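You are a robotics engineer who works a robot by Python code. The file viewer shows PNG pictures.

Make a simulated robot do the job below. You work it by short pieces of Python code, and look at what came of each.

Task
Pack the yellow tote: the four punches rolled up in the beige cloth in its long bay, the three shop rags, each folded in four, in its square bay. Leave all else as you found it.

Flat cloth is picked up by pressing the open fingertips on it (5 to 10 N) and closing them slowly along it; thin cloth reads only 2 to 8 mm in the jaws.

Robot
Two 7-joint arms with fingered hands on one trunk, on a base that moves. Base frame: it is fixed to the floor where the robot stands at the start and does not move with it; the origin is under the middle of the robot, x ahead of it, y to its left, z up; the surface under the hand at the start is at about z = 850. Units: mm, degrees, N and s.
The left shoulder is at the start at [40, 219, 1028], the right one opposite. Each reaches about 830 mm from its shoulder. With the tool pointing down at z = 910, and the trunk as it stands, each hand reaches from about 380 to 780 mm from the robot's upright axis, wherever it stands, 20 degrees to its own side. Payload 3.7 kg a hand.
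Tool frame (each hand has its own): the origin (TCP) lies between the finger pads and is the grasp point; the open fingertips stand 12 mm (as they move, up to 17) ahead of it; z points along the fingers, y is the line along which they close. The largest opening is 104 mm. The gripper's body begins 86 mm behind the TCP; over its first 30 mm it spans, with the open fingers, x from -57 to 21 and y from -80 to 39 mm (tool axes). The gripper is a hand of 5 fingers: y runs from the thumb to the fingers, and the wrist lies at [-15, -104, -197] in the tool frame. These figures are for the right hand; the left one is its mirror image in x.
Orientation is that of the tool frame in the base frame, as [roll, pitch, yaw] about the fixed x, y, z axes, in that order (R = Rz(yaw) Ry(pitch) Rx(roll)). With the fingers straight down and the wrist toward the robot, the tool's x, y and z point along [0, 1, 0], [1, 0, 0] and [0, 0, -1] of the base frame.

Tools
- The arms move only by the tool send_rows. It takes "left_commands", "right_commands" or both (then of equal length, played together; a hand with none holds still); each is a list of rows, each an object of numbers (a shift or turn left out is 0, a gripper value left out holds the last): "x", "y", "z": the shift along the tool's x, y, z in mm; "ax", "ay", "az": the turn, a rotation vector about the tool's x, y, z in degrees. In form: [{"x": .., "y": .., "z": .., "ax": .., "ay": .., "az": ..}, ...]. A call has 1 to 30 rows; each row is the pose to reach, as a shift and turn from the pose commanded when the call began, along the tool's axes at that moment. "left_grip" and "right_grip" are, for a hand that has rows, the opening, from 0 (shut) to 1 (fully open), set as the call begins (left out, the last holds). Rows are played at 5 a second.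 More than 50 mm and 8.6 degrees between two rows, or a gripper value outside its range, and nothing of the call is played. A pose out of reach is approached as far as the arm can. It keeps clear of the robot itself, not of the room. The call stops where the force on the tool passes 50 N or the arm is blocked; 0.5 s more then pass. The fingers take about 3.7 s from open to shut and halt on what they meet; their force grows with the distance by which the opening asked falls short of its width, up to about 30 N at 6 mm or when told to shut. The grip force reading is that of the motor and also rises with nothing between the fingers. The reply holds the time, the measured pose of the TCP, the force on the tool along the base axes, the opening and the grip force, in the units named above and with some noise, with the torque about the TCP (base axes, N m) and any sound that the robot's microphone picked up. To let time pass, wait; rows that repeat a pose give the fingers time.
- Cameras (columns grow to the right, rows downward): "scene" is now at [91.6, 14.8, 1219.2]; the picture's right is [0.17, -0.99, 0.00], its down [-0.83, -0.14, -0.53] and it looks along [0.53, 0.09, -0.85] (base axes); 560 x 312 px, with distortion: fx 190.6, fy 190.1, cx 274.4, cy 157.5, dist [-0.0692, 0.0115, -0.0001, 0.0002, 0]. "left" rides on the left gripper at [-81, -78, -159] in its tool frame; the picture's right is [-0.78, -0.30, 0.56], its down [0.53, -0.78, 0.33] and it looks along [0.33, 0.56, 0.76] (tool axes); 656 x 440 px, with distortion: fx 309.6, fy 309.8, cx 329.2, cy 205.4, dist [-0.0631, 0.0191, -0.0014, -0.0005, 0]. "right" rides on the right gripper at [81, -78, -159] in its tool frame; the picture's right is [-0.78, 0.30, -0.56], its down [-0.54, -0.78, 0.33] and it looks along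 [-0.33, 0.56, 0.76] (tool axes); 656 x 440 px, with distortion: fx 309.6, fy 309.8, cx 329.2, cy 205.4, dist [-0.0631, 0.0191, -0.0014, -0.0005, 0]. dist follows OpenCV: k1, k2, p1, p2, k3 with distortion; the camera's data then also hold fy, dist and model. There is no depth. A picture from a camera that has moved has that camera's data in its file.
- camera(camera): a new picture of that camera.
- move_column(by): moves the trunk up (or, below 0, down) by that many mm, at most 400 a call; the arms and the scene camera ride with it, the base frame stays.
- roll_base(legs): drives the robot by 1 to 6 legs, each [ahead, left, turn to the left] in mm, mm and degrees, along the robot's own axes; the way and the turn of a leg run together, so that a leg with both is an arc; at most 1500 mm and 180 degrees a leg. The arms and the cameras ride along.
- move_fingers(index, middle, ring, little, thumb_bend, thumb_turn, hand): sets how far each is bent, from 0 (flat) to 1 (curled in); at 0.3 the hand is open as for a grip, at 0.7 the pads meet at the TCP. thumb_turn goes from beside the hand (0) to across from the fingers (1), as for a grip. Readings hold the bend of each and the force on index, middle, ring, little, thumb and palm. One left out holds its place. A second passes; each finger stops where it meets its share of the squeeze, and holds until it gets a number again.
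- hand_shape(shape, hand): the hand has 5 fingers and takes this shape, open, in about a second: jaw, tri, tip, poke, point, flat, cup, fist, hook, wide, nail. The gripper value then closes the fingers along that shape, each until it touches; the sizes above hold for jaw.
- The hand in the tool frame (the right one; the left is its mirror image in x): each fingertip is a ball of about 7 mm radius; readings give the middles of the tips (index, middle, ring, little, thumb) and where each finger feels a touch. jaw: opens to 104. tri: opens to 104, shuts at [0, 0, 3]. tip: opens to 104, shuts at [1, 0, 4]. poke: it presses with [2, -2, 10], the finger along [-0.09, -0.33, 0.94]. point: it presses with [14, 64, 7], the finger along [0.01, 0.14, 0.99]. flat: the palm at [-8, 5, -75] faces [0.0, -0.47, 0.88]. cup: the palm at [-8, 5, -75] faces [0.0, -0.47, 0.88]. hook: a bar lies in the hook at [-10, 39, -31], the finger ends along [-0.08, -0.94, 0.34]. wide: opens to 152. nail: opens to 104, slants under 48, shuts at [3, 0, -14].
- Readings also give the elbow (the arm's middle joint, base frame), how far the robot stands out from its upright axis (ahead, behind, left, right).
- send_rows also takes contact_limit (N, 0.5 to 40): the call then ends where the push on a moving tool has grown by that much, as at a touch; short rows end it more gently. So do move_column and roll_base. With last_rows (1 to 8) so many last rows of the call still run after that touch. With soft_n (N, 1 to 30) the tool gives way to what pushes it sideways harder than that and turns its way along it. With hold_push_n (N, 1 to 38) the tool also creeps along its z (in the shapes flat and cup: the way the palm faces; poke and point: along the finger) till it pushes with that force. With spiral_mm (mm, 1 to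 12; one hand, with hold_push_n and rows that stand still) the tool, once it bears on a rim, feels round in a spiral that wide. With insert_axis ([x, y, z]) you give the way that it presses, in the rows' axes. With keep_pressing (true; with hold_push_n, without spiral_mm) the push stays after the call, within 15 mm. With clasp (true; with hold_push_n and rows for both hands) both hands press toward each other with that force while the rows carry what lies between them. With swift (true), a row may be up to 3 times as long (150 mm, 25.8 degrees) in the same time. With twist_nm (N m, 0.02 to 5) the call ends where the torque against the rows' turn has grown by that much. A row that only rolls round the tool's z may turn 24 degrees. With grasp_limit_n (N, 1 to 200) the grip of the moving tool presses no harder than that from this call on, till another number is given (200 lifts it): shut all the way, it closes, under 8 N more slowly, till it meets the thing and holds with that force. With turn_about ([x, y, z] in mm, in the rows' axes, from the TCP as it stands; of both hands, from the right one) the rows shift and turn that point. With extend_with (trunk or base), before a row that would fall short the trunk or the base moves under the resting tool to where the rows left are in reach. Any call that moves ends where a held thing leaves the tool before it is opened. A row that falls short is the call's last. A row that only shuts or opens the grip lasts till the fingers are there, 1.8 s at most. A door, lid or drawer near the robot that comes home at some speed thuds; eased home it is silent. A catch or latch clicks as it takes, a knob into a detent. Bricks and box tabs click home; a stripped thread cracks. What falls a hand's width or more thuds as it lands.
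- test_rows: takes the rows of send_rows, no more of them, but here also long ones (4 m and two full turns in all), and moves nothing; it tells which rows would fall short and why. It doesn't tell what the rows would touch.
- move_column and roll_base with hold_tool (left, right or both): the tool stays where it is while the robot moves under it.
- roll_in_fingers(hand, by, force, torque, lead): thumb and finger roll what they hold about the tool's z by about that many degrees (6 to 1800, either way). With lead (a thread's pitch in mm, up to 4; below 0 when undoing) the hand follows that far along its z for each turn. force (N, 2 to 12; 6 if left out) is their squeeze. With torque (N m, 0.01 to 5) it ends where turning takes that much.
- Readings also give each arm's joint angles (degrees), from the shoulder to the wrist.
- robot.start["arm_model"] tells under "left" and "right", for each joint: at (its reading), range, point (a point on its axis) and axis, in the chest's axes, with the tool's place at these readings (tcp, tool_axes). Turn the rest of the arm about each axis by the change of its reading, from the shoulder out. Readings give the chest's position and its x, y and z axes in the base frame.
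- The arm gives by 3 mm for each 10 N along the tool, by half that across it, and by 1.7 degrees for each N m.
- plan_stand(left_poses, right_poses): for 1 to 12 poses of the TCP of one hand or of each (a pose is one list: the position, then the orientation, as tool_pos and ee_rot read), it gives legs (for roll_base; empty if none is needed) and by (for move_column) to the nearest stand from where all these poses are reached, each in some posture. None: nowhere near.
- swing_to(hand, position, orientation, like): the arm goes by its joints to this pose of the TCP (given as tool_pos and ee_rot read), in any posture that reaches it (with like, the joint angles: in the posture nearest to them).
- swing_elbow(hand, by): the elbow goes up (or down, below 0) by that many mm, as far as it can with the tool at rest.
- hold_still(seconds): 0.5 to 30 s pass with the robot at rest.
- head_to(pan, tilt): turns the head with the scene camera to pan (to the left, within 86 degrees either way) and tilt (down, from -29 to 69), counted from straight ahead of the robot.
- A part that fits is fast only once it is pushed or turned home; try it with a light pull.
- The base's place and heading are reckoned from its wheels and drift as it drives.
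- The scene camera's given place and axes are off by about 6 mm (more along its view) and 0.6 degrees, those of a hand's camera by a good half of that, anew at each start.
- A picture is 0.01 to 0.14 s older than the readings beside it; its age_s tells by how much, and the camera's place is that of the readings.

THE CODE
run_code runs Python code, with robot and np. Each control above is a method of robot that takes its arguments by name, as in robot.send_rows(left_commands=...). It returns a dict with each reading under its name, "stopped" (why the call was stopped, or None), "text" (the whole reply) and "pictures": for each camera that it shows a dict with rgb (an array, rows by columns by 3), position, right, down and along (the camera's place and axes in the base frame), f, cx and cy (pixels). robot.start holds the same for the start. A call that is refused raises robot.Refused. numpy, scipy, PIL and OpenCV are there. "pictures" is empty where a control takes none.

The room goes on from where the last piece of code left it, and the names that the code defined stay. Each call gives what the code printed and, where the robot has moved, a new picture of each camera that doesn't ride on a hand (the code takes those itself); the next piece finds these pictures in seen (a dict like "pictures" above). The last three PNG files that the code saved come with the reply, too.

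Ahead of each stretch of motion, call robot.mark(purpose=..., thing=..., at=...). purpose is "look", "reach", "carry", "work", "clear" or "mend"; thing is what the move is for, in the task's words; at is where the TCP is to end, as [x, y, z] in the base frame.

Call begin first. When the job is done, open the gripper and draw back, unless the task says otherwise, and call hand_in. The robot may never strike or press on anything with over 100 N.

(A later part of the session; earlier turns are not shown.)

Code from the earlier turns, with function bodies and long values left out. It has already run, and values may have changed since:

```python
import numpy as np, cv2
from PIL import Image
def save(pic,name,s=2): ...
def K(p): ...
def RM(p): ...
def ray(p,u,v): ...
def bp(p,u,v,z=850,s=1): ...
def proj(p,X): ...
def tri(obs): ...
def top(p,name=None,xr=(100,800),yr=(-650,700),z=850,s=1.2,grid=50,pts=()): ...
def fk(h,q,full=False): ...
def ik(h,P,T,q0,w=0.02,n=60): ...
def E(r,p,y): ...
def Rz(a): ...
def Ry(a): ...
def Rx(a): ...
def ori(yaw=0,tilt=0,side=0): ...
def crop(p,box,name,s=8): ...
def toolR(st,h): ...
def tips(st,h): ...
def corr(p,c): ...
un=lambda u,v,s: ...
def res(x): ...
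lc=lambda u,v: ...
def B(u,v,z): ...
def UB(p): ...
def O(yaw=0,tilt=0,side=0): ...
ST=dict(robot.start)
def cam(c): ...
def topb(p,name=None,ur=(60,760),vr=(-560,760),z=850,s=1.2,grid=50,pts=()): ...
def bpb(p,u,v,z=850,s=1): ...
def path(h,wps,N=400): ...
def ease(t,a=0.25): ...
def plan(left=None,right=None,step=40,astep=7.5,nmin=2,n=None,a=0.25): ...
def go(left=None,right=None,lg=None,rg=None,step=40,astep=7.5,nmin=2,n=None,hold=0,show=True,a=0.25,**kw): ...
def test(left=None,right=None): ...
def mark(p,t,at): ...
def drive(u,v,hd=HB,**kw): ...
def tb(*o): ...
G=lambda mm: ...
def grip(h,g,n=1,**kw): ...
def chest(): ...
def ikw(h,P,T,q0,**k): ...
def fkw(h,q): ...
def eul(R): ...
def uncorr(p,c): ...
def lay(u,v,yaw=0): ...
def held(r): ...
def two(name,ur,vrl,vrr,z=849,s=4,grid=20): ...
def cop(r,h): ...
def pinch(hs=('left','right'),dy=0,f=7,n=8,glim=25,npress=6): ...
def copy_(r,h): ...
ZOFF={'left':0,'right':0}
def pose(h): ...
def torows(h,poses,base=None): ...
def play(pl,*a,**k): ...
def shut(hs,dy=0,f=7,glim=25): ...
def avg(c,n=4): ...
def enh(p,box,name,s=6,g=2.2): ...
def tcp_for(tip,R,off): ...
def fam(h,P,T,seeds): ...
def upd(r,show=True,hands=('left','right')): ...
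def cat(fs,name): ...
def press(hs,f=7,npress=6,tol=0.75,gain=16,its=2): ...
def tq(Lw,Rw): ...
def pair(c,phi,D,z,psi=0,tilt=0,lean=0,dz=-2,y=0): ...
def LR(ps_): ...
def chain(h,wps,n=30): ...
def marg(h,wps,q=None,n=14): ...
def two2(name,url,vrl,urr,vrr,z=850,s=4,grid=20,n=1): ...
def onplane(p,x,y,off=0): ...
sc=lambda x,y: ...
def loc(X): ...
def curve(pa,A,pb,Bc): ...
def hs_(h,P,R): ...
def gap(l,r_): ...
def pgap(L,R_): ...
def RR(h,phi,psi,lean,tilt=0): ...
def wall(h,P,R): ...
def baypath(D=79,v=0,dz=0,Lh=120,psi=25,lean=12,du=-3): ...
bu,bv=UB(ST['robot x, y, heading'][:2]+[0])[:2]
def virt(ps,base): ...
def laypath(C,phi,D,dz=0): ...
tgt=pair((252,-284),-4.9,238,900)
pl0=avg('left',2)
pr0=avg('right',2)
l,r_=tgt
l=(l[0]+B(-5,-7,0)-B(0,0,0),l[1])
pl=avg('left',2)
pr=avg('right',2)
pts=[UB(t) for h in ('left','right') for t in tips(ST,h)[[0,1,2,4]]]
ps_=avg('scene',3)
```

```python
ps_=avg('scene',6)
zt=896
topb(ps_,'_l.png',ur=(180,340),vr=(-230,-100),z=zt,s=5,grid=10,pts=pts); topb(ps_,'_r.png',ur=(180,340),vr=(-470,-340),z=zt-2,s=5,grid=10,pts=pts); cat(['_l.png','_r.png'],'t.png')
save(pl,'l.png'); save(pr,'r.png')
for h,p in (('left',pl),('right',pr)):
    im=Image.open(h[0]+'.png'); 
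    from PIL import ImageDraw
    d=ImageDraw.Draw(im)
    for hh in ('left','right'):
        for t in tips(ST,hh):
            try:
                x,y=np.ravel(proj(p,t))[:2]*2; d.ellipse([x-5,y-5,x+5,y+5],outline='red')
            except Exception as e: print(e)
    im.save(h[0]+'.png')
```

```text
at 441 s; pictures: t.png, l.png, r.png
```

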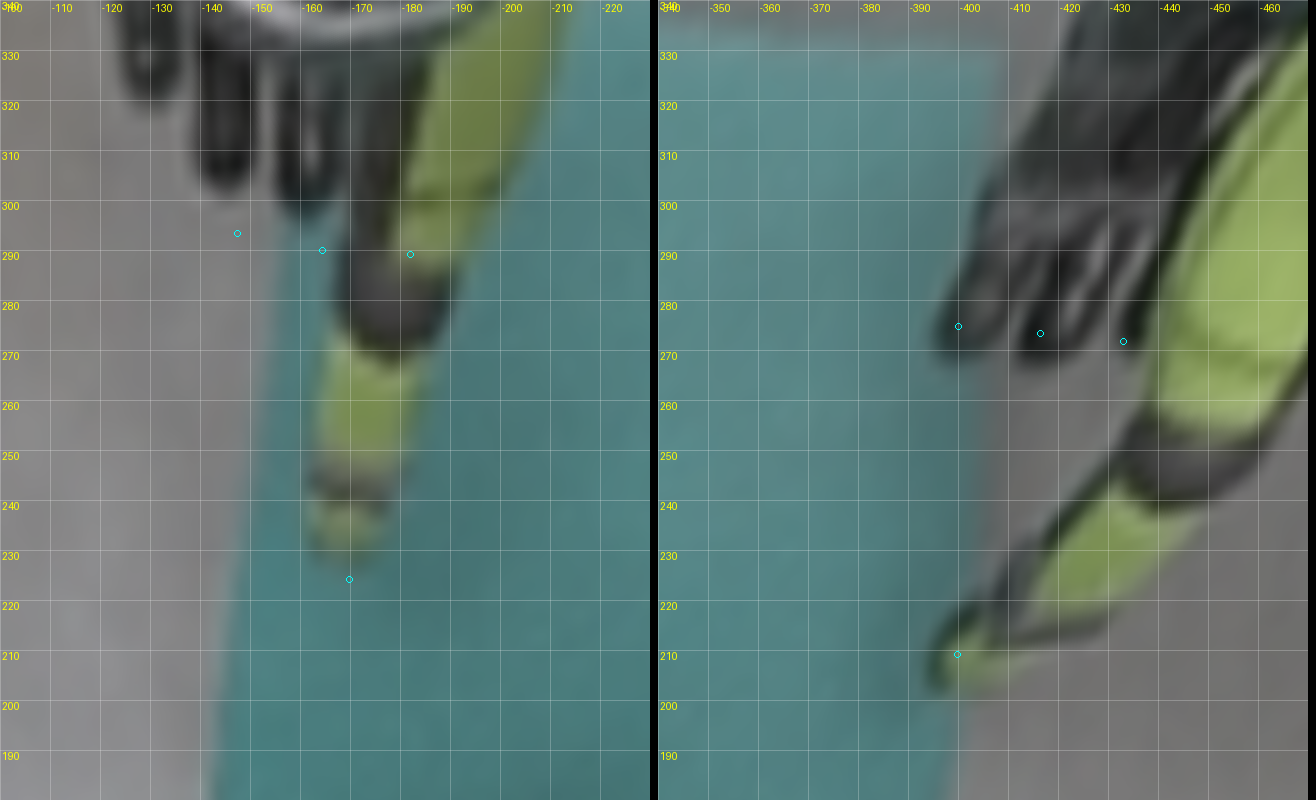

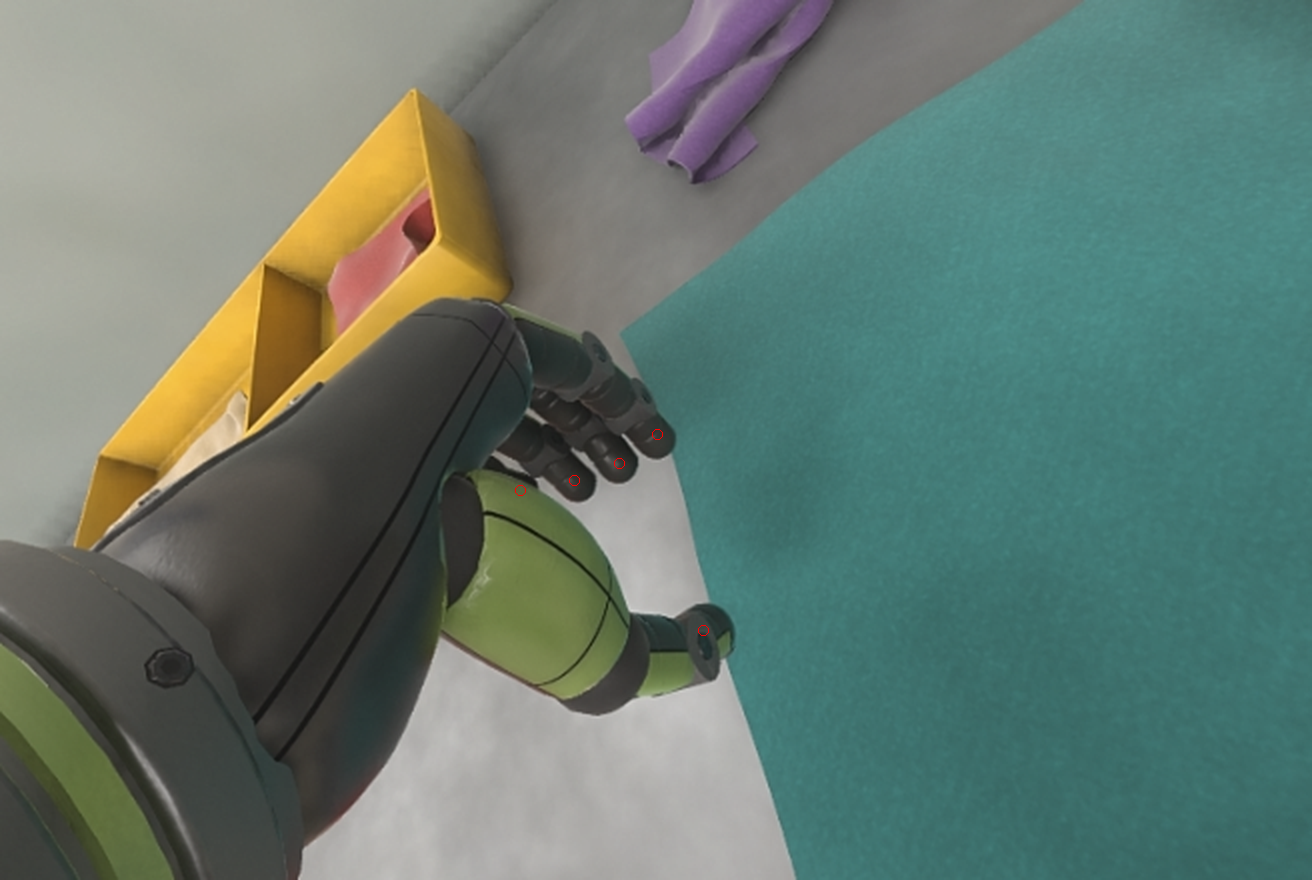

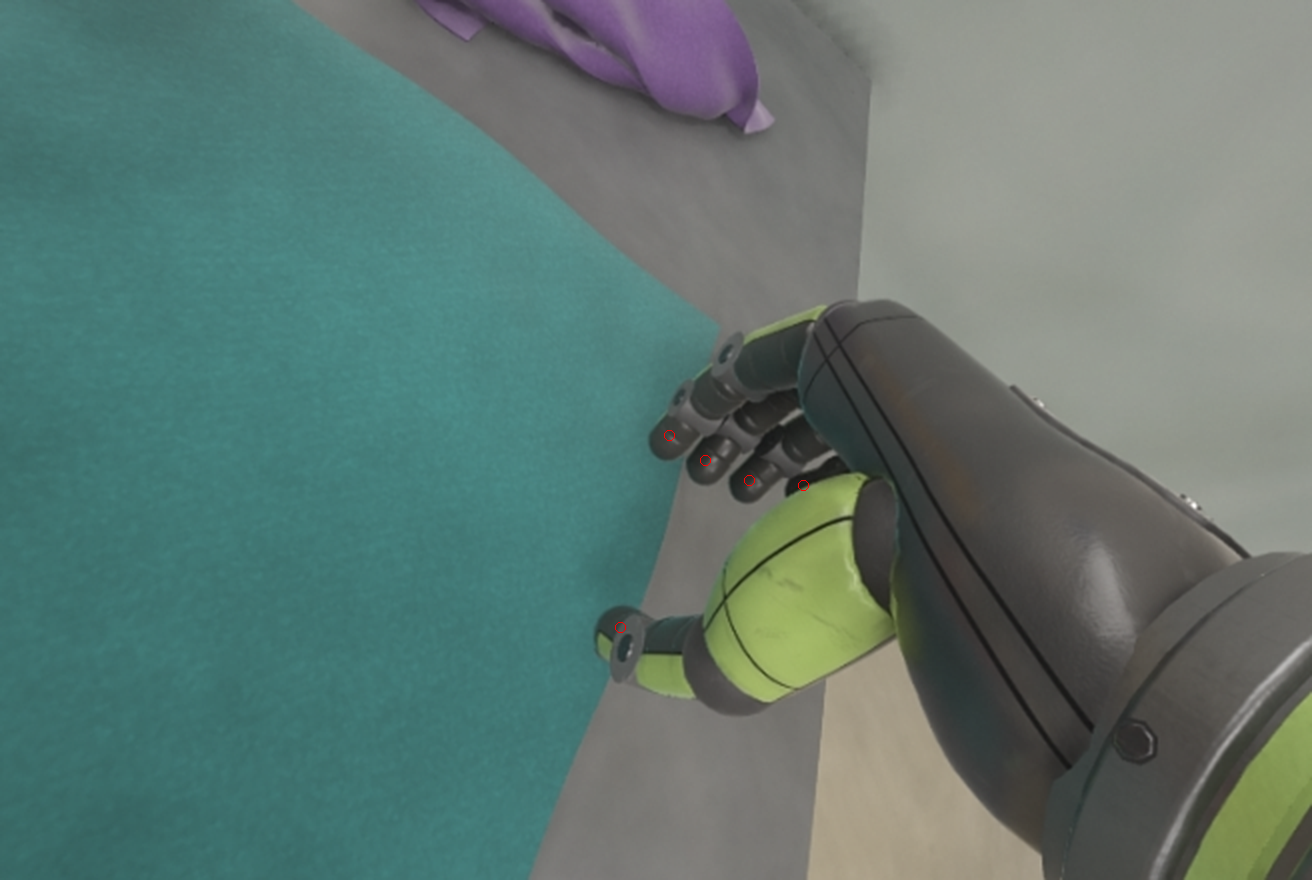

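```python
Rl=RR('left',-5.5,0,0)@Rx(-0.8); Rr=RR('right',-5.5,0,0)@Rx(-0.8)
L=[(B(248,-179,880),Rl),(B(247.5,-180,862),Rl)]; R_=[(B(237,-402,879),Rr),(B(236.5,-402,861),Rr)]
mark('reach','teal shop rag',R_[-1][0])
r=go(L,R_,step=10)
r=press(('left','right'),f=7,npress=6,its=2)
pl=avg('left',2); pr=avg('right',2)
pts=[UB(t) for h in ('left','right') for t in tips(ST,h)[[0,1,2,4]]]; print(np.array(pts))
topb(pl,'_l.png',ur=(80,430),vr=(-460,-110),z=849,s=2,grid=20,pts=pts); topb(pr,'_r.png',ur=(80,430),vr=(-460,-110),z=849,s=2,grid=20,pts=pts); cat(['_l.png','_r.png'],'t.png')
ps_=avg('scene',4); topb(ps_,'s.png',ur=(80,430),vr=(-460,-110),z=853,s=2.5,grid=20,pts=pts)
```

```text
t 442.8 stopped: None
  left uvz [ 247.6 -179.7  862.1] rot [178.9, 0.0, 77.9] F [-0.6, -0.4, -0.4] open 50.4 gf 0.0 ff [0.0, 0.1, 0.0, 0.0, 0.1, 0.0]
  right uvz [ 236.2 -401.6  861.3] rot [179.3, 0.0, 78.1] F [-0.1, -0.4, 0.2] open 49.6 gf 0.0 ff [0.0, 0.0, 0.1, 0.0, 0.0, 0.1]
  press {'left': (8.7, -39, [247.4, -180.7, 857.1]), 'right': (7.6, -35, [235.7, -401.1, 860.1])}
  press {'left': (7.7, -39, [246.9, -180.5, 856.8]), 'right': (6.1, -24, [236.2, -401.5, 859.8])}
  press {'left': (8.3, -39, [247.1, -180.6, 856.6]), 'right': (4.3, -2, [236.2, -401.6, 859.2])}
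[[ 278.8 -190.3  852.5]
 [ 279.8 -172.7  852.2]
 [ 283.3 -155.8  856.1]
 [ 212.9 -177.1  853.9]
 [ 268.5 -398.9  855.3]
 [ 267.3 -415.4  854.5]
 [ 265.6 -432.   859.7]
 [ 203.  -398.7  855.9]]
at 446 s; pictures: scene, t.png, s.png
```

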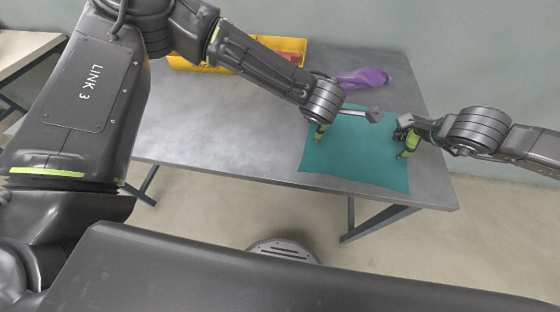

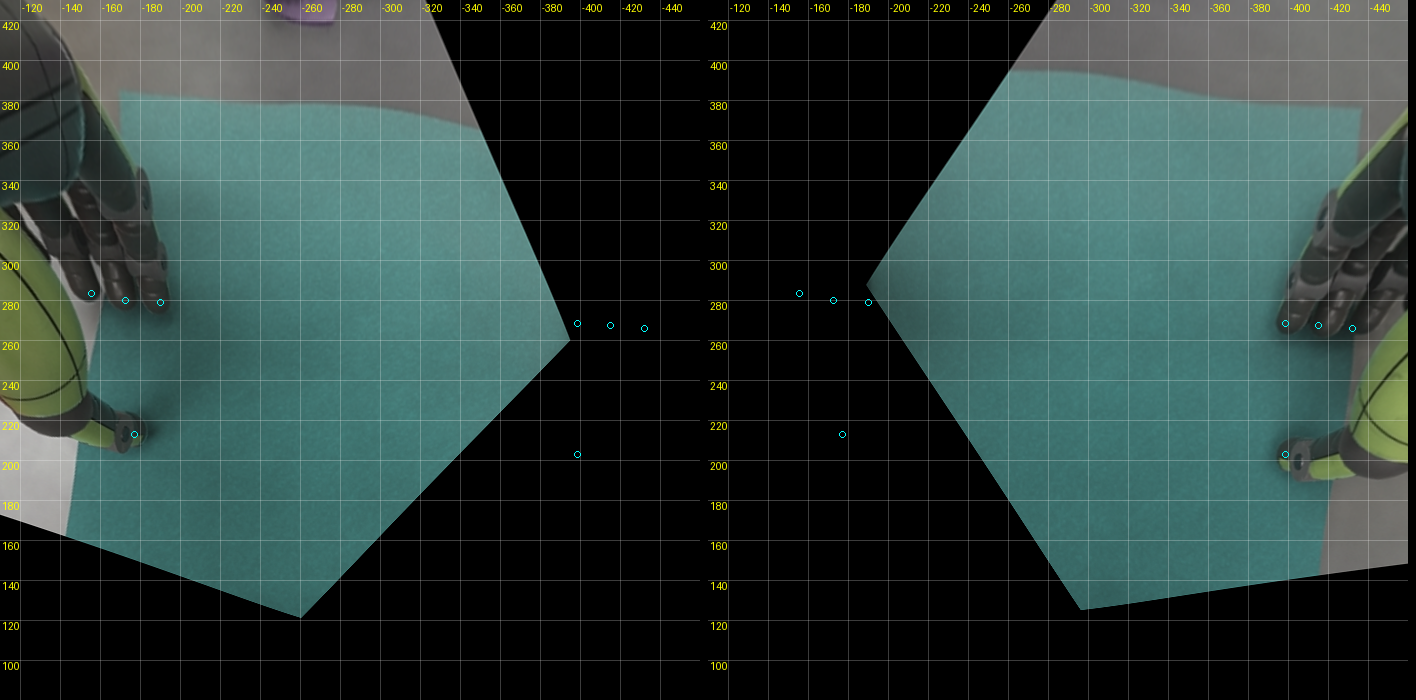

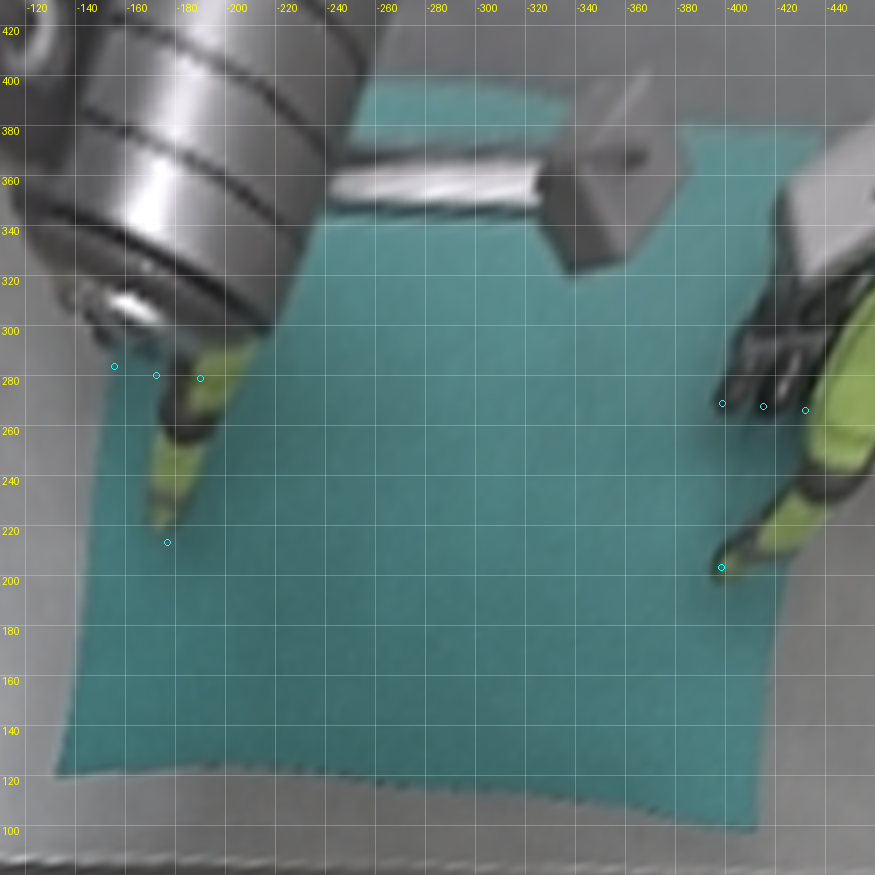

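```python
p,R=pose('left'); d=B(4,-0.4,0)-B(0,0,0)
r=go([(p+[0,0,5],R),(p+d+[0,0,5],R@Rx(1.6)),(p+d+[0,0,3],R@Rx(1.6))],None,n=3,hold=1)
r=press(('left',),f=7,npress=5,its=2)
print(ST['right_contact_force'],ST['right_tool_pos'], copy_(ST,'right'))
pl=avg('left',2)
pts=[UB(t) for h in ('left','right') for t in tips(ST,h)[[0,1,2,4]]]; print(np.array(pts))
topb(pl,'t.png',ur=(80,430),vr=(-460,-110),z=847,s=2,grid=20,pts=pts)
```

```text
t 447.4 stopped: None
  left uvz [ 251.5 -179.8  856.8] rot [-178.7, -0.1, 77.6] F [-0.5, -0.4, 1.1] open 50.4 gf 0.0 ff [0.1, 0.1, 0.1, 0.0, 0.1, 0.1]
  press {'left': (5.9, 18, [252.3, -180.0, 856.3])}
[-0.6, 0.0, 6.0] [187.7, -426.1, 859.6] (np.float64(5.79895482269721), np.float64(-19.970157211956806))
[[ 284.  -189.6  851.7]
 [ 284.4 -172.2  850.7]
 [ 288.6 -155.2  855.4]
 [ 218.2 -176.4  854.1]
 [ 268.5 -398.6  855.7]
 [ 267.2 -415.1  855. ]
 [ 265.5 -431.7  860.2]
 [ 203.  -398.4  856.2]]
at 449 s; pictures: scene, t.png
```

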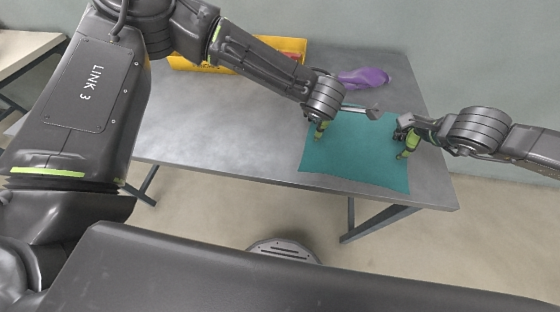

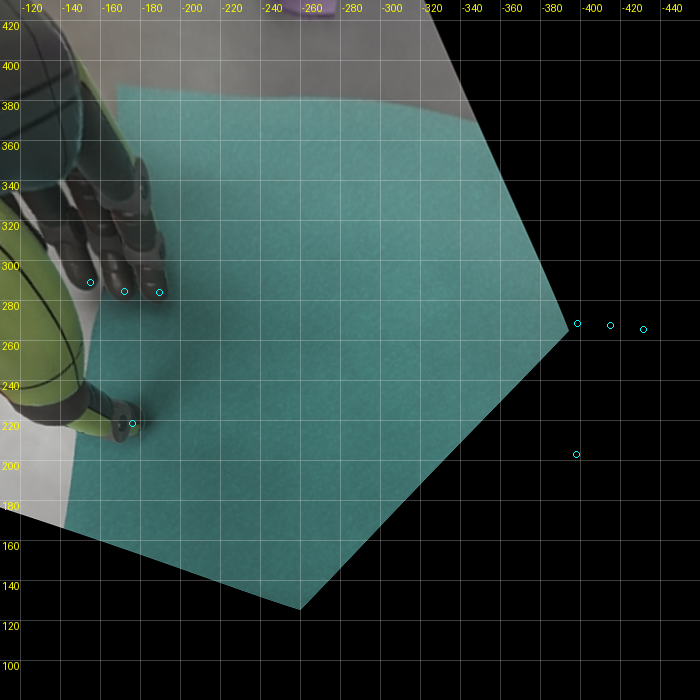

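```python
def shut2(hs,dx=2,dy=0,f=6,glim=10,extra=4):
    a={}; op=max(ST[h+'_opening'] for h in hs); m=max(1,int(round(op/5.6)))
    for h in hs:
        d=dy[h] if isinstance(dy,dict) else dy; s=-1 if h=='left' else 1
        a[h+'_commands']=[{'x':float(s*dx*min(1,(i+1)/m)),'y':float(d*min(1,(i+1)/m))} for i in range(m+extra)]; a[h+'_grip']=0
    r=upd(robot.send_rows(**a,hold_push_n=f,grasp_limit_n=glim),hands=hs)
    for h in hs: print('  ',h,[r[h+'_fingertips'][i] for i in (0,1,4)]); ZOFF[h]=4
    return r
r=shut2(('left','right'),dx=2,f=6,glim=10)
pl=cam('left'); pr=cam('right'); save(pl,'l.png'); save(pr,'r.png')
```

```text
t 453.9 stopped: None
  left uvz [ 251.3 -182.   856.5] rot [-178.7, 0.0, 77.7] F [-0.3, -0.1, 5.9] open 0.0 gf 9.5 ff [0.0, 0.0, 0.0, 0.0, 0.1, 0.0]
  right uvz [ 236.7 -399.7  860.3] rot [179.8, -0.1, 78.2] F [-0.3, -0.5, 6.1] open 0.0 gf 10.0 ff [0.1, 0.0, 0.0, 0.0, 0.1, 0.0]
   left [[-5.8, 6.8, 5.1], [10.9, 5.8, 4.4], [0.6, -7.9, 2.7]]
   right [[5.9, 2.3, 4.2], [-10.8, 1.7, 3.9], [0.5, -12.0, 4.5]]
at 454 s; pictures: scene, l.png, r.png
```

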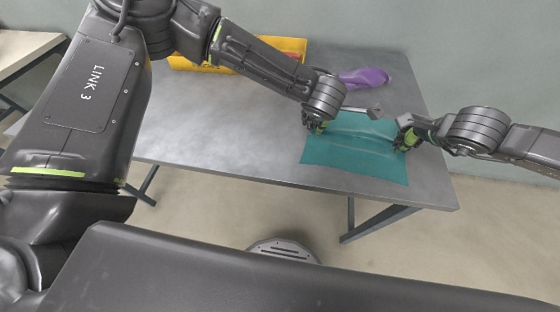

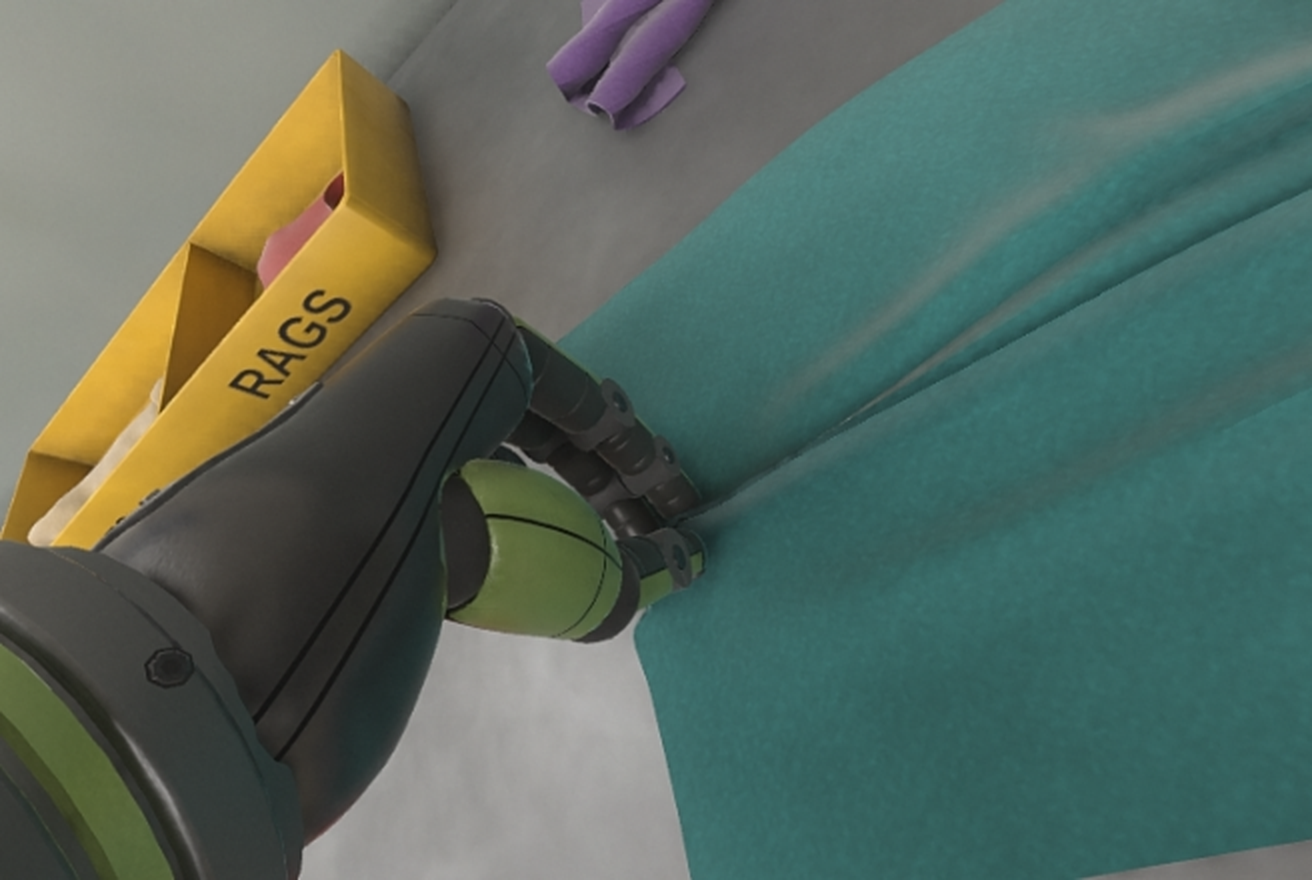

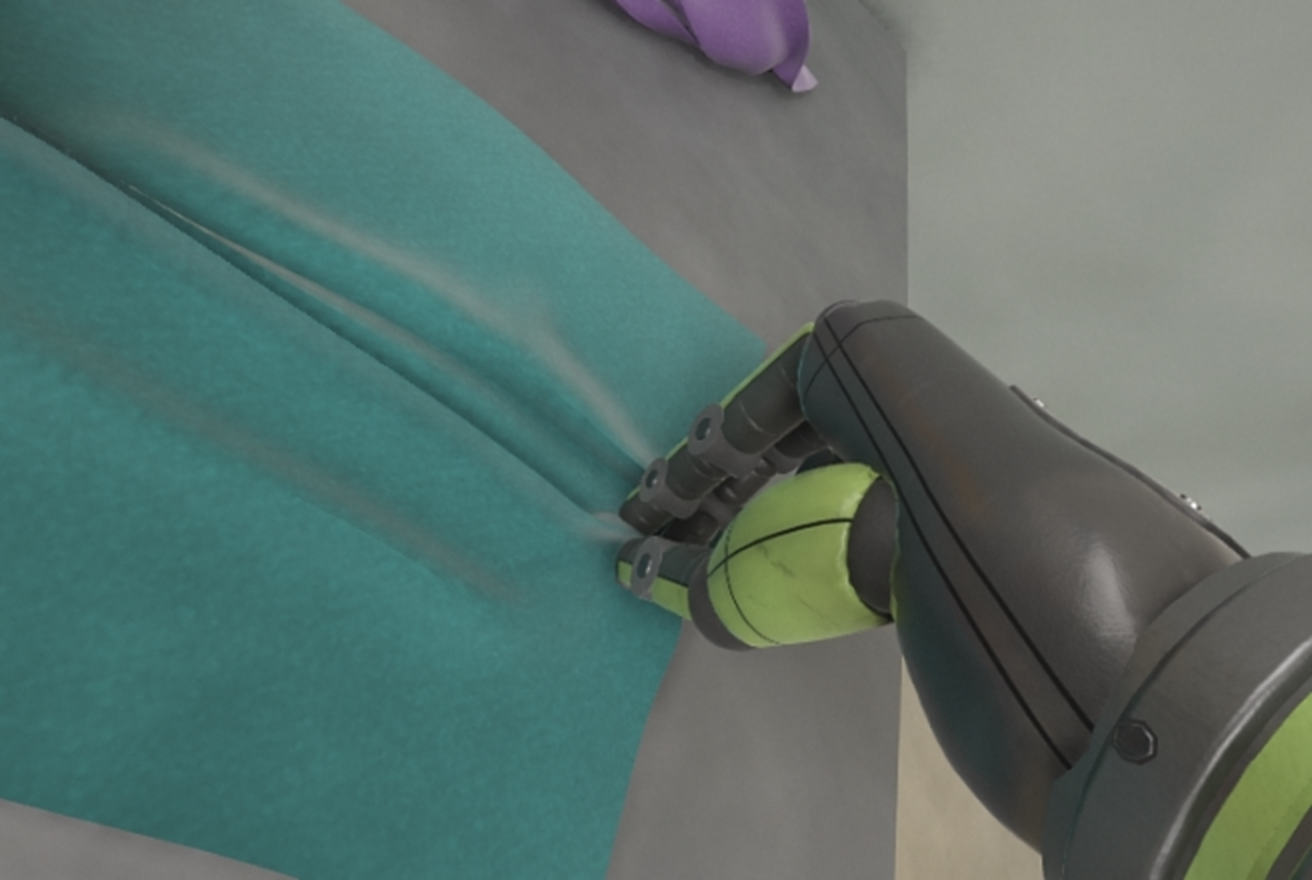

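```python
pl=avg('left',2); pr=avg('right',2)
pts=[UB(t) for h in ('left','right') for t in tips(ST,h)[[0,1,2,4]]]
topb(pl,'_l.png',ur=(80,430),vr=(-460,-110),z=847,s=2,grid=20,pts=pts); topb(pr,'_r.png',ur=(80,430),vr=(-460,-110),z=849,s=2,grid=20,pts=pts); cat(['_l.png','_r.png'],'t.png')
ps_=avg('scene',4); topb(ps_,'s.png',ur=(80,430),vr=(-460,-110),z=853,s=2.5,grid=20,pts=pts)
```

```text
at 454 s; pictures: t.png, s.png
```

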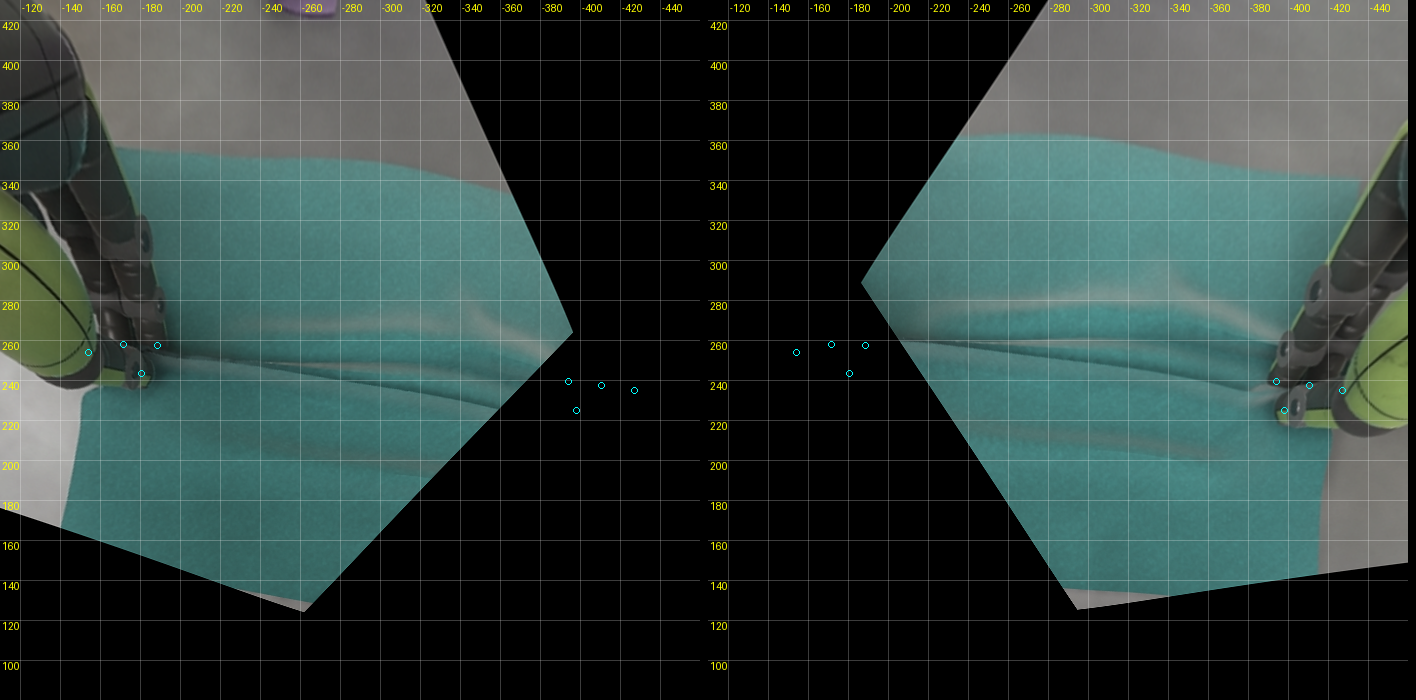

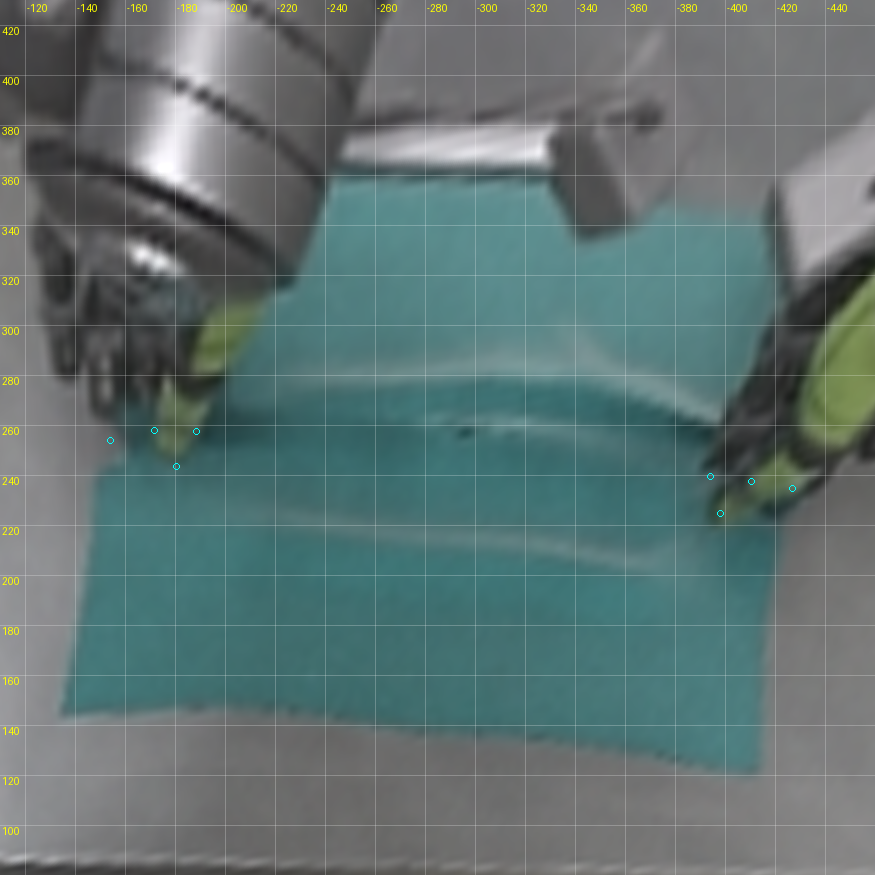

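```python
W={}
for h in ('left','right'):
    p,R=pose(h); W[h]=[(p+[0,0,55],R)]
mark('work','teal shop rag',W['right'][-1][0])
r=go(W['left'],W['right'],n=6)
for h in ('left','right'): print([ST[h+'_fingertips'][i] for i in (0,1,4)])
pl=cam('left'); pr=cam('right'); save(pl,'l.png'); save(pr,'r.png')
ps_=avg('scene',4); topb(ps_,'s.png',ur=(80,430),vr=(-460,-110),z=853,s=2.5,grid=20)
```

```text
t 455.4 stopped: None
  left uvz [ 251.8 -182.3  911.8] rot [-178.7, -0.2, 77.6] F [-0.4, -0.8, -0.5] open 0.0 gf 10.2 ff [0.1, 0.0, 0.0, 0.1, 0.0, 0.0]
  right uvz [ 236.5 -399.5  916.1] rot [179.9, -0.1, 78.2] F [-0.2, 0.3, -0.1] open 0.0 gf 9.8 ff [0.0, 0.1, 0.0, 0.0, 0.1, 0.0]
[[-5.8, 6.8, 5.1], [10.9, 5.8, 4.4], [0.6, -7.9, 2.7]]
[[5.9, 2.3, 4.2], [-11.6, 1.3, 3.9], [0.5, -12.0, 4.5]]
at 456 s; pictures: scene, l.png, r.png, s.png
```

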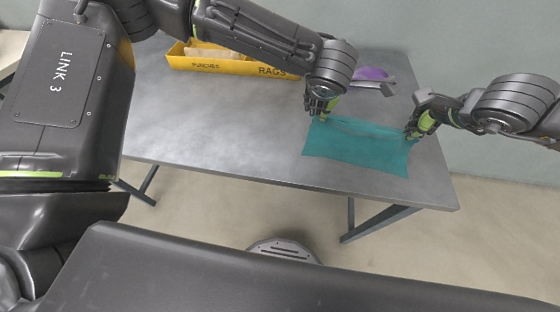

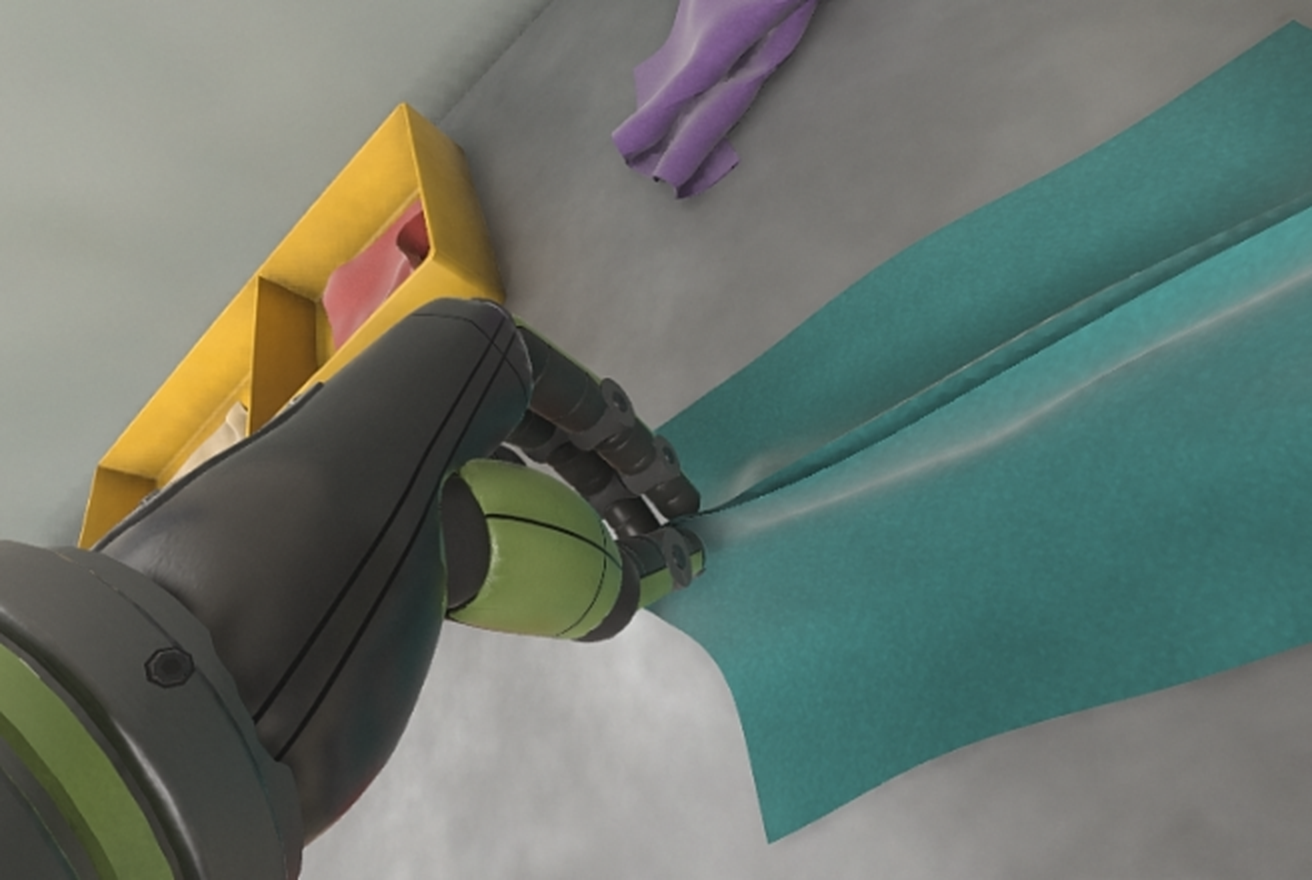

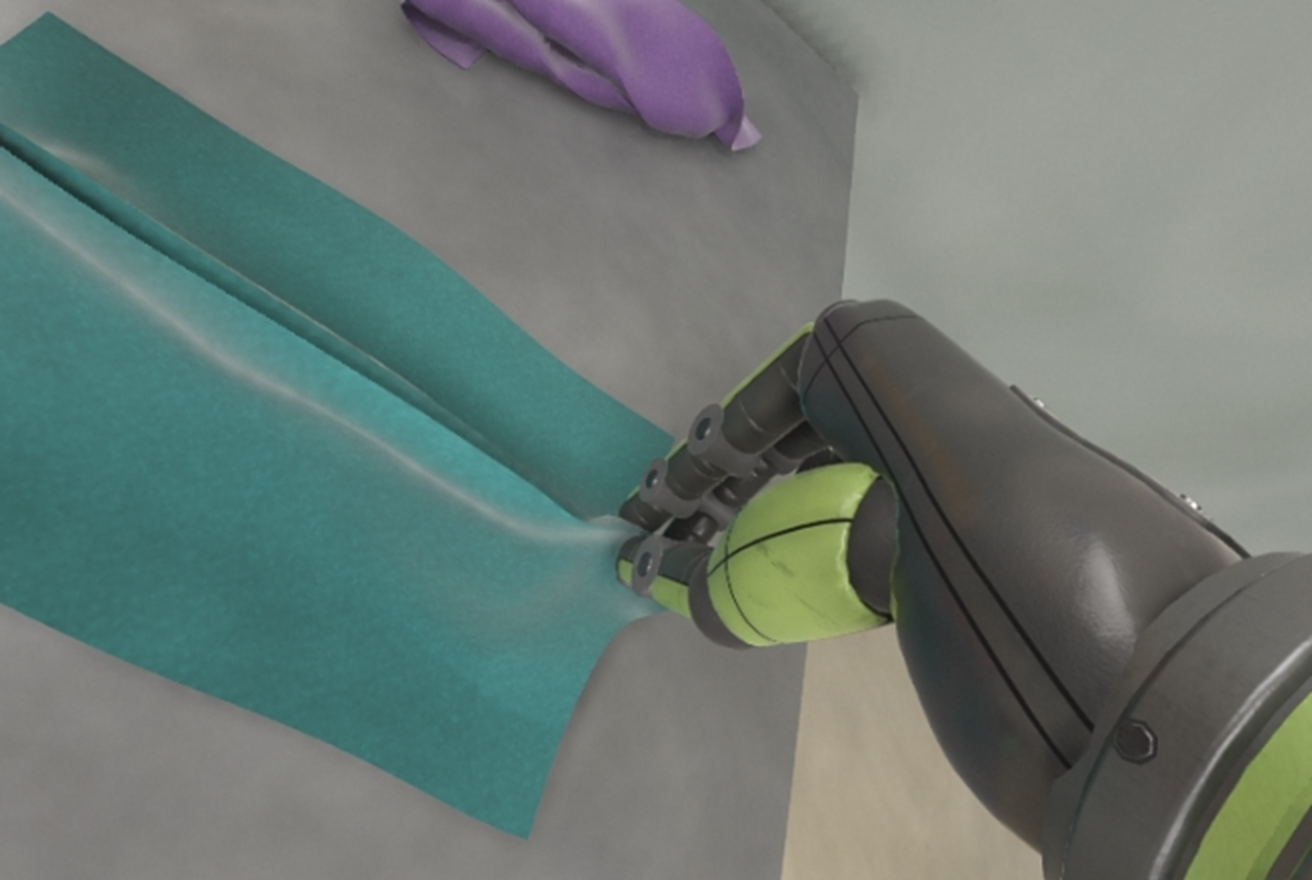

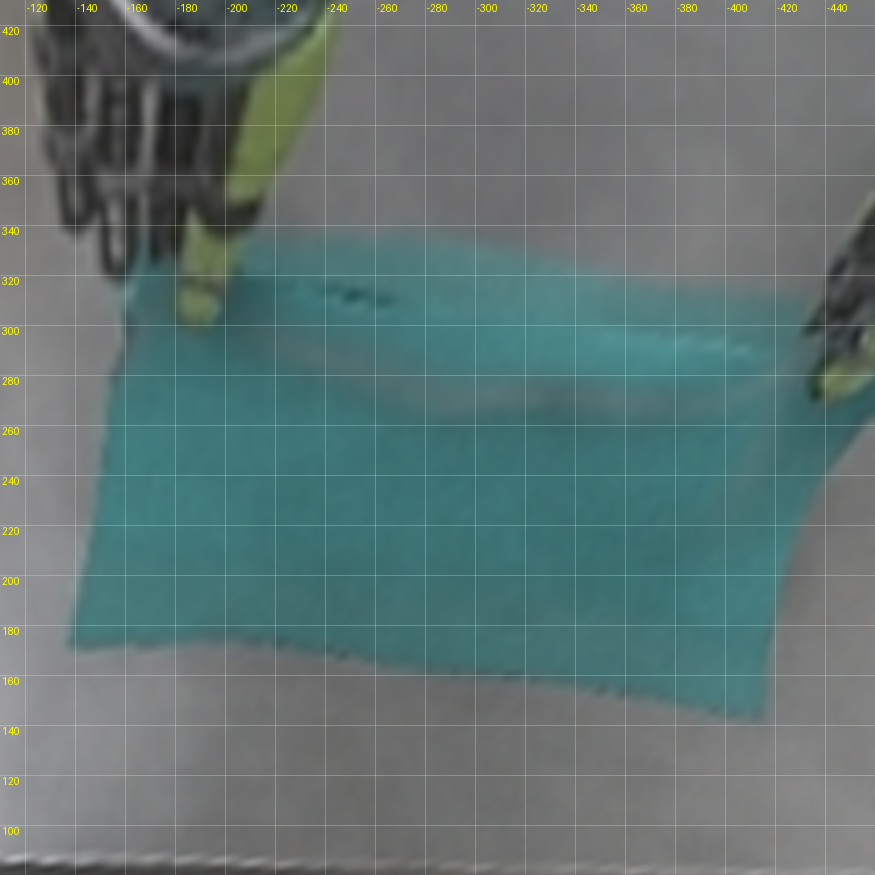

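```python
C=(300,-97); Dt=218
ps=[pair((248,-287),-4,Dt,975,0,6,dz=3),pair((300,-190),10,Dt,1005,0,16,dz=2),pair(C,28,Dt,1003,0,25,dz=1,y=98)]
L,R_=LR(ps); print(tq(L,R_))
mark('work','teal shop rag',R_[-1][0])
r=go(L,R_,step=24,astep=5)
for h in ('left','right'): print([ST[h+'_fingertips'][i] for i in (0,1,4)])
pl=cam('left'); pr=cam('right'); save(pl,'l.png'); save(pr,'r.png')
ps_=avg('scene',4); enh(ps_,(220,20,380,150),'s.png',7,1.3)
```

```text
every row is in reach
t 462.4 stopped: None
  left uvz [ 335.8   46.8 1001.5] rot [155.5, 0.2, 111.3] F [-1.0, -2.1, -0.7] open 0.0 gf 9.8 ff [0.0, 0.0, 0.0, 0.1, 0.0, 0.0]
  right uvz [ 438.5 -147.7 1002. ] rot [155.3, -0.2, 111.0] F [-0.6, -0.1, -0.7] open 0.0 gf 9.7 ff [0.1, 0.0, 0.0, 0.0, 0.0, 0.1]
[[-5.8, 6.8, 5.1], [10.9, 5.8, 4.4], [0.6, -7.9, 2.7]]
[[5.8, 1.9, 3.7], [-11.6, 1.3, 3.9], [0.8, -10.5, 3.5]]
at 463 s; pictures: scene, l.png, r.png, s.png
```

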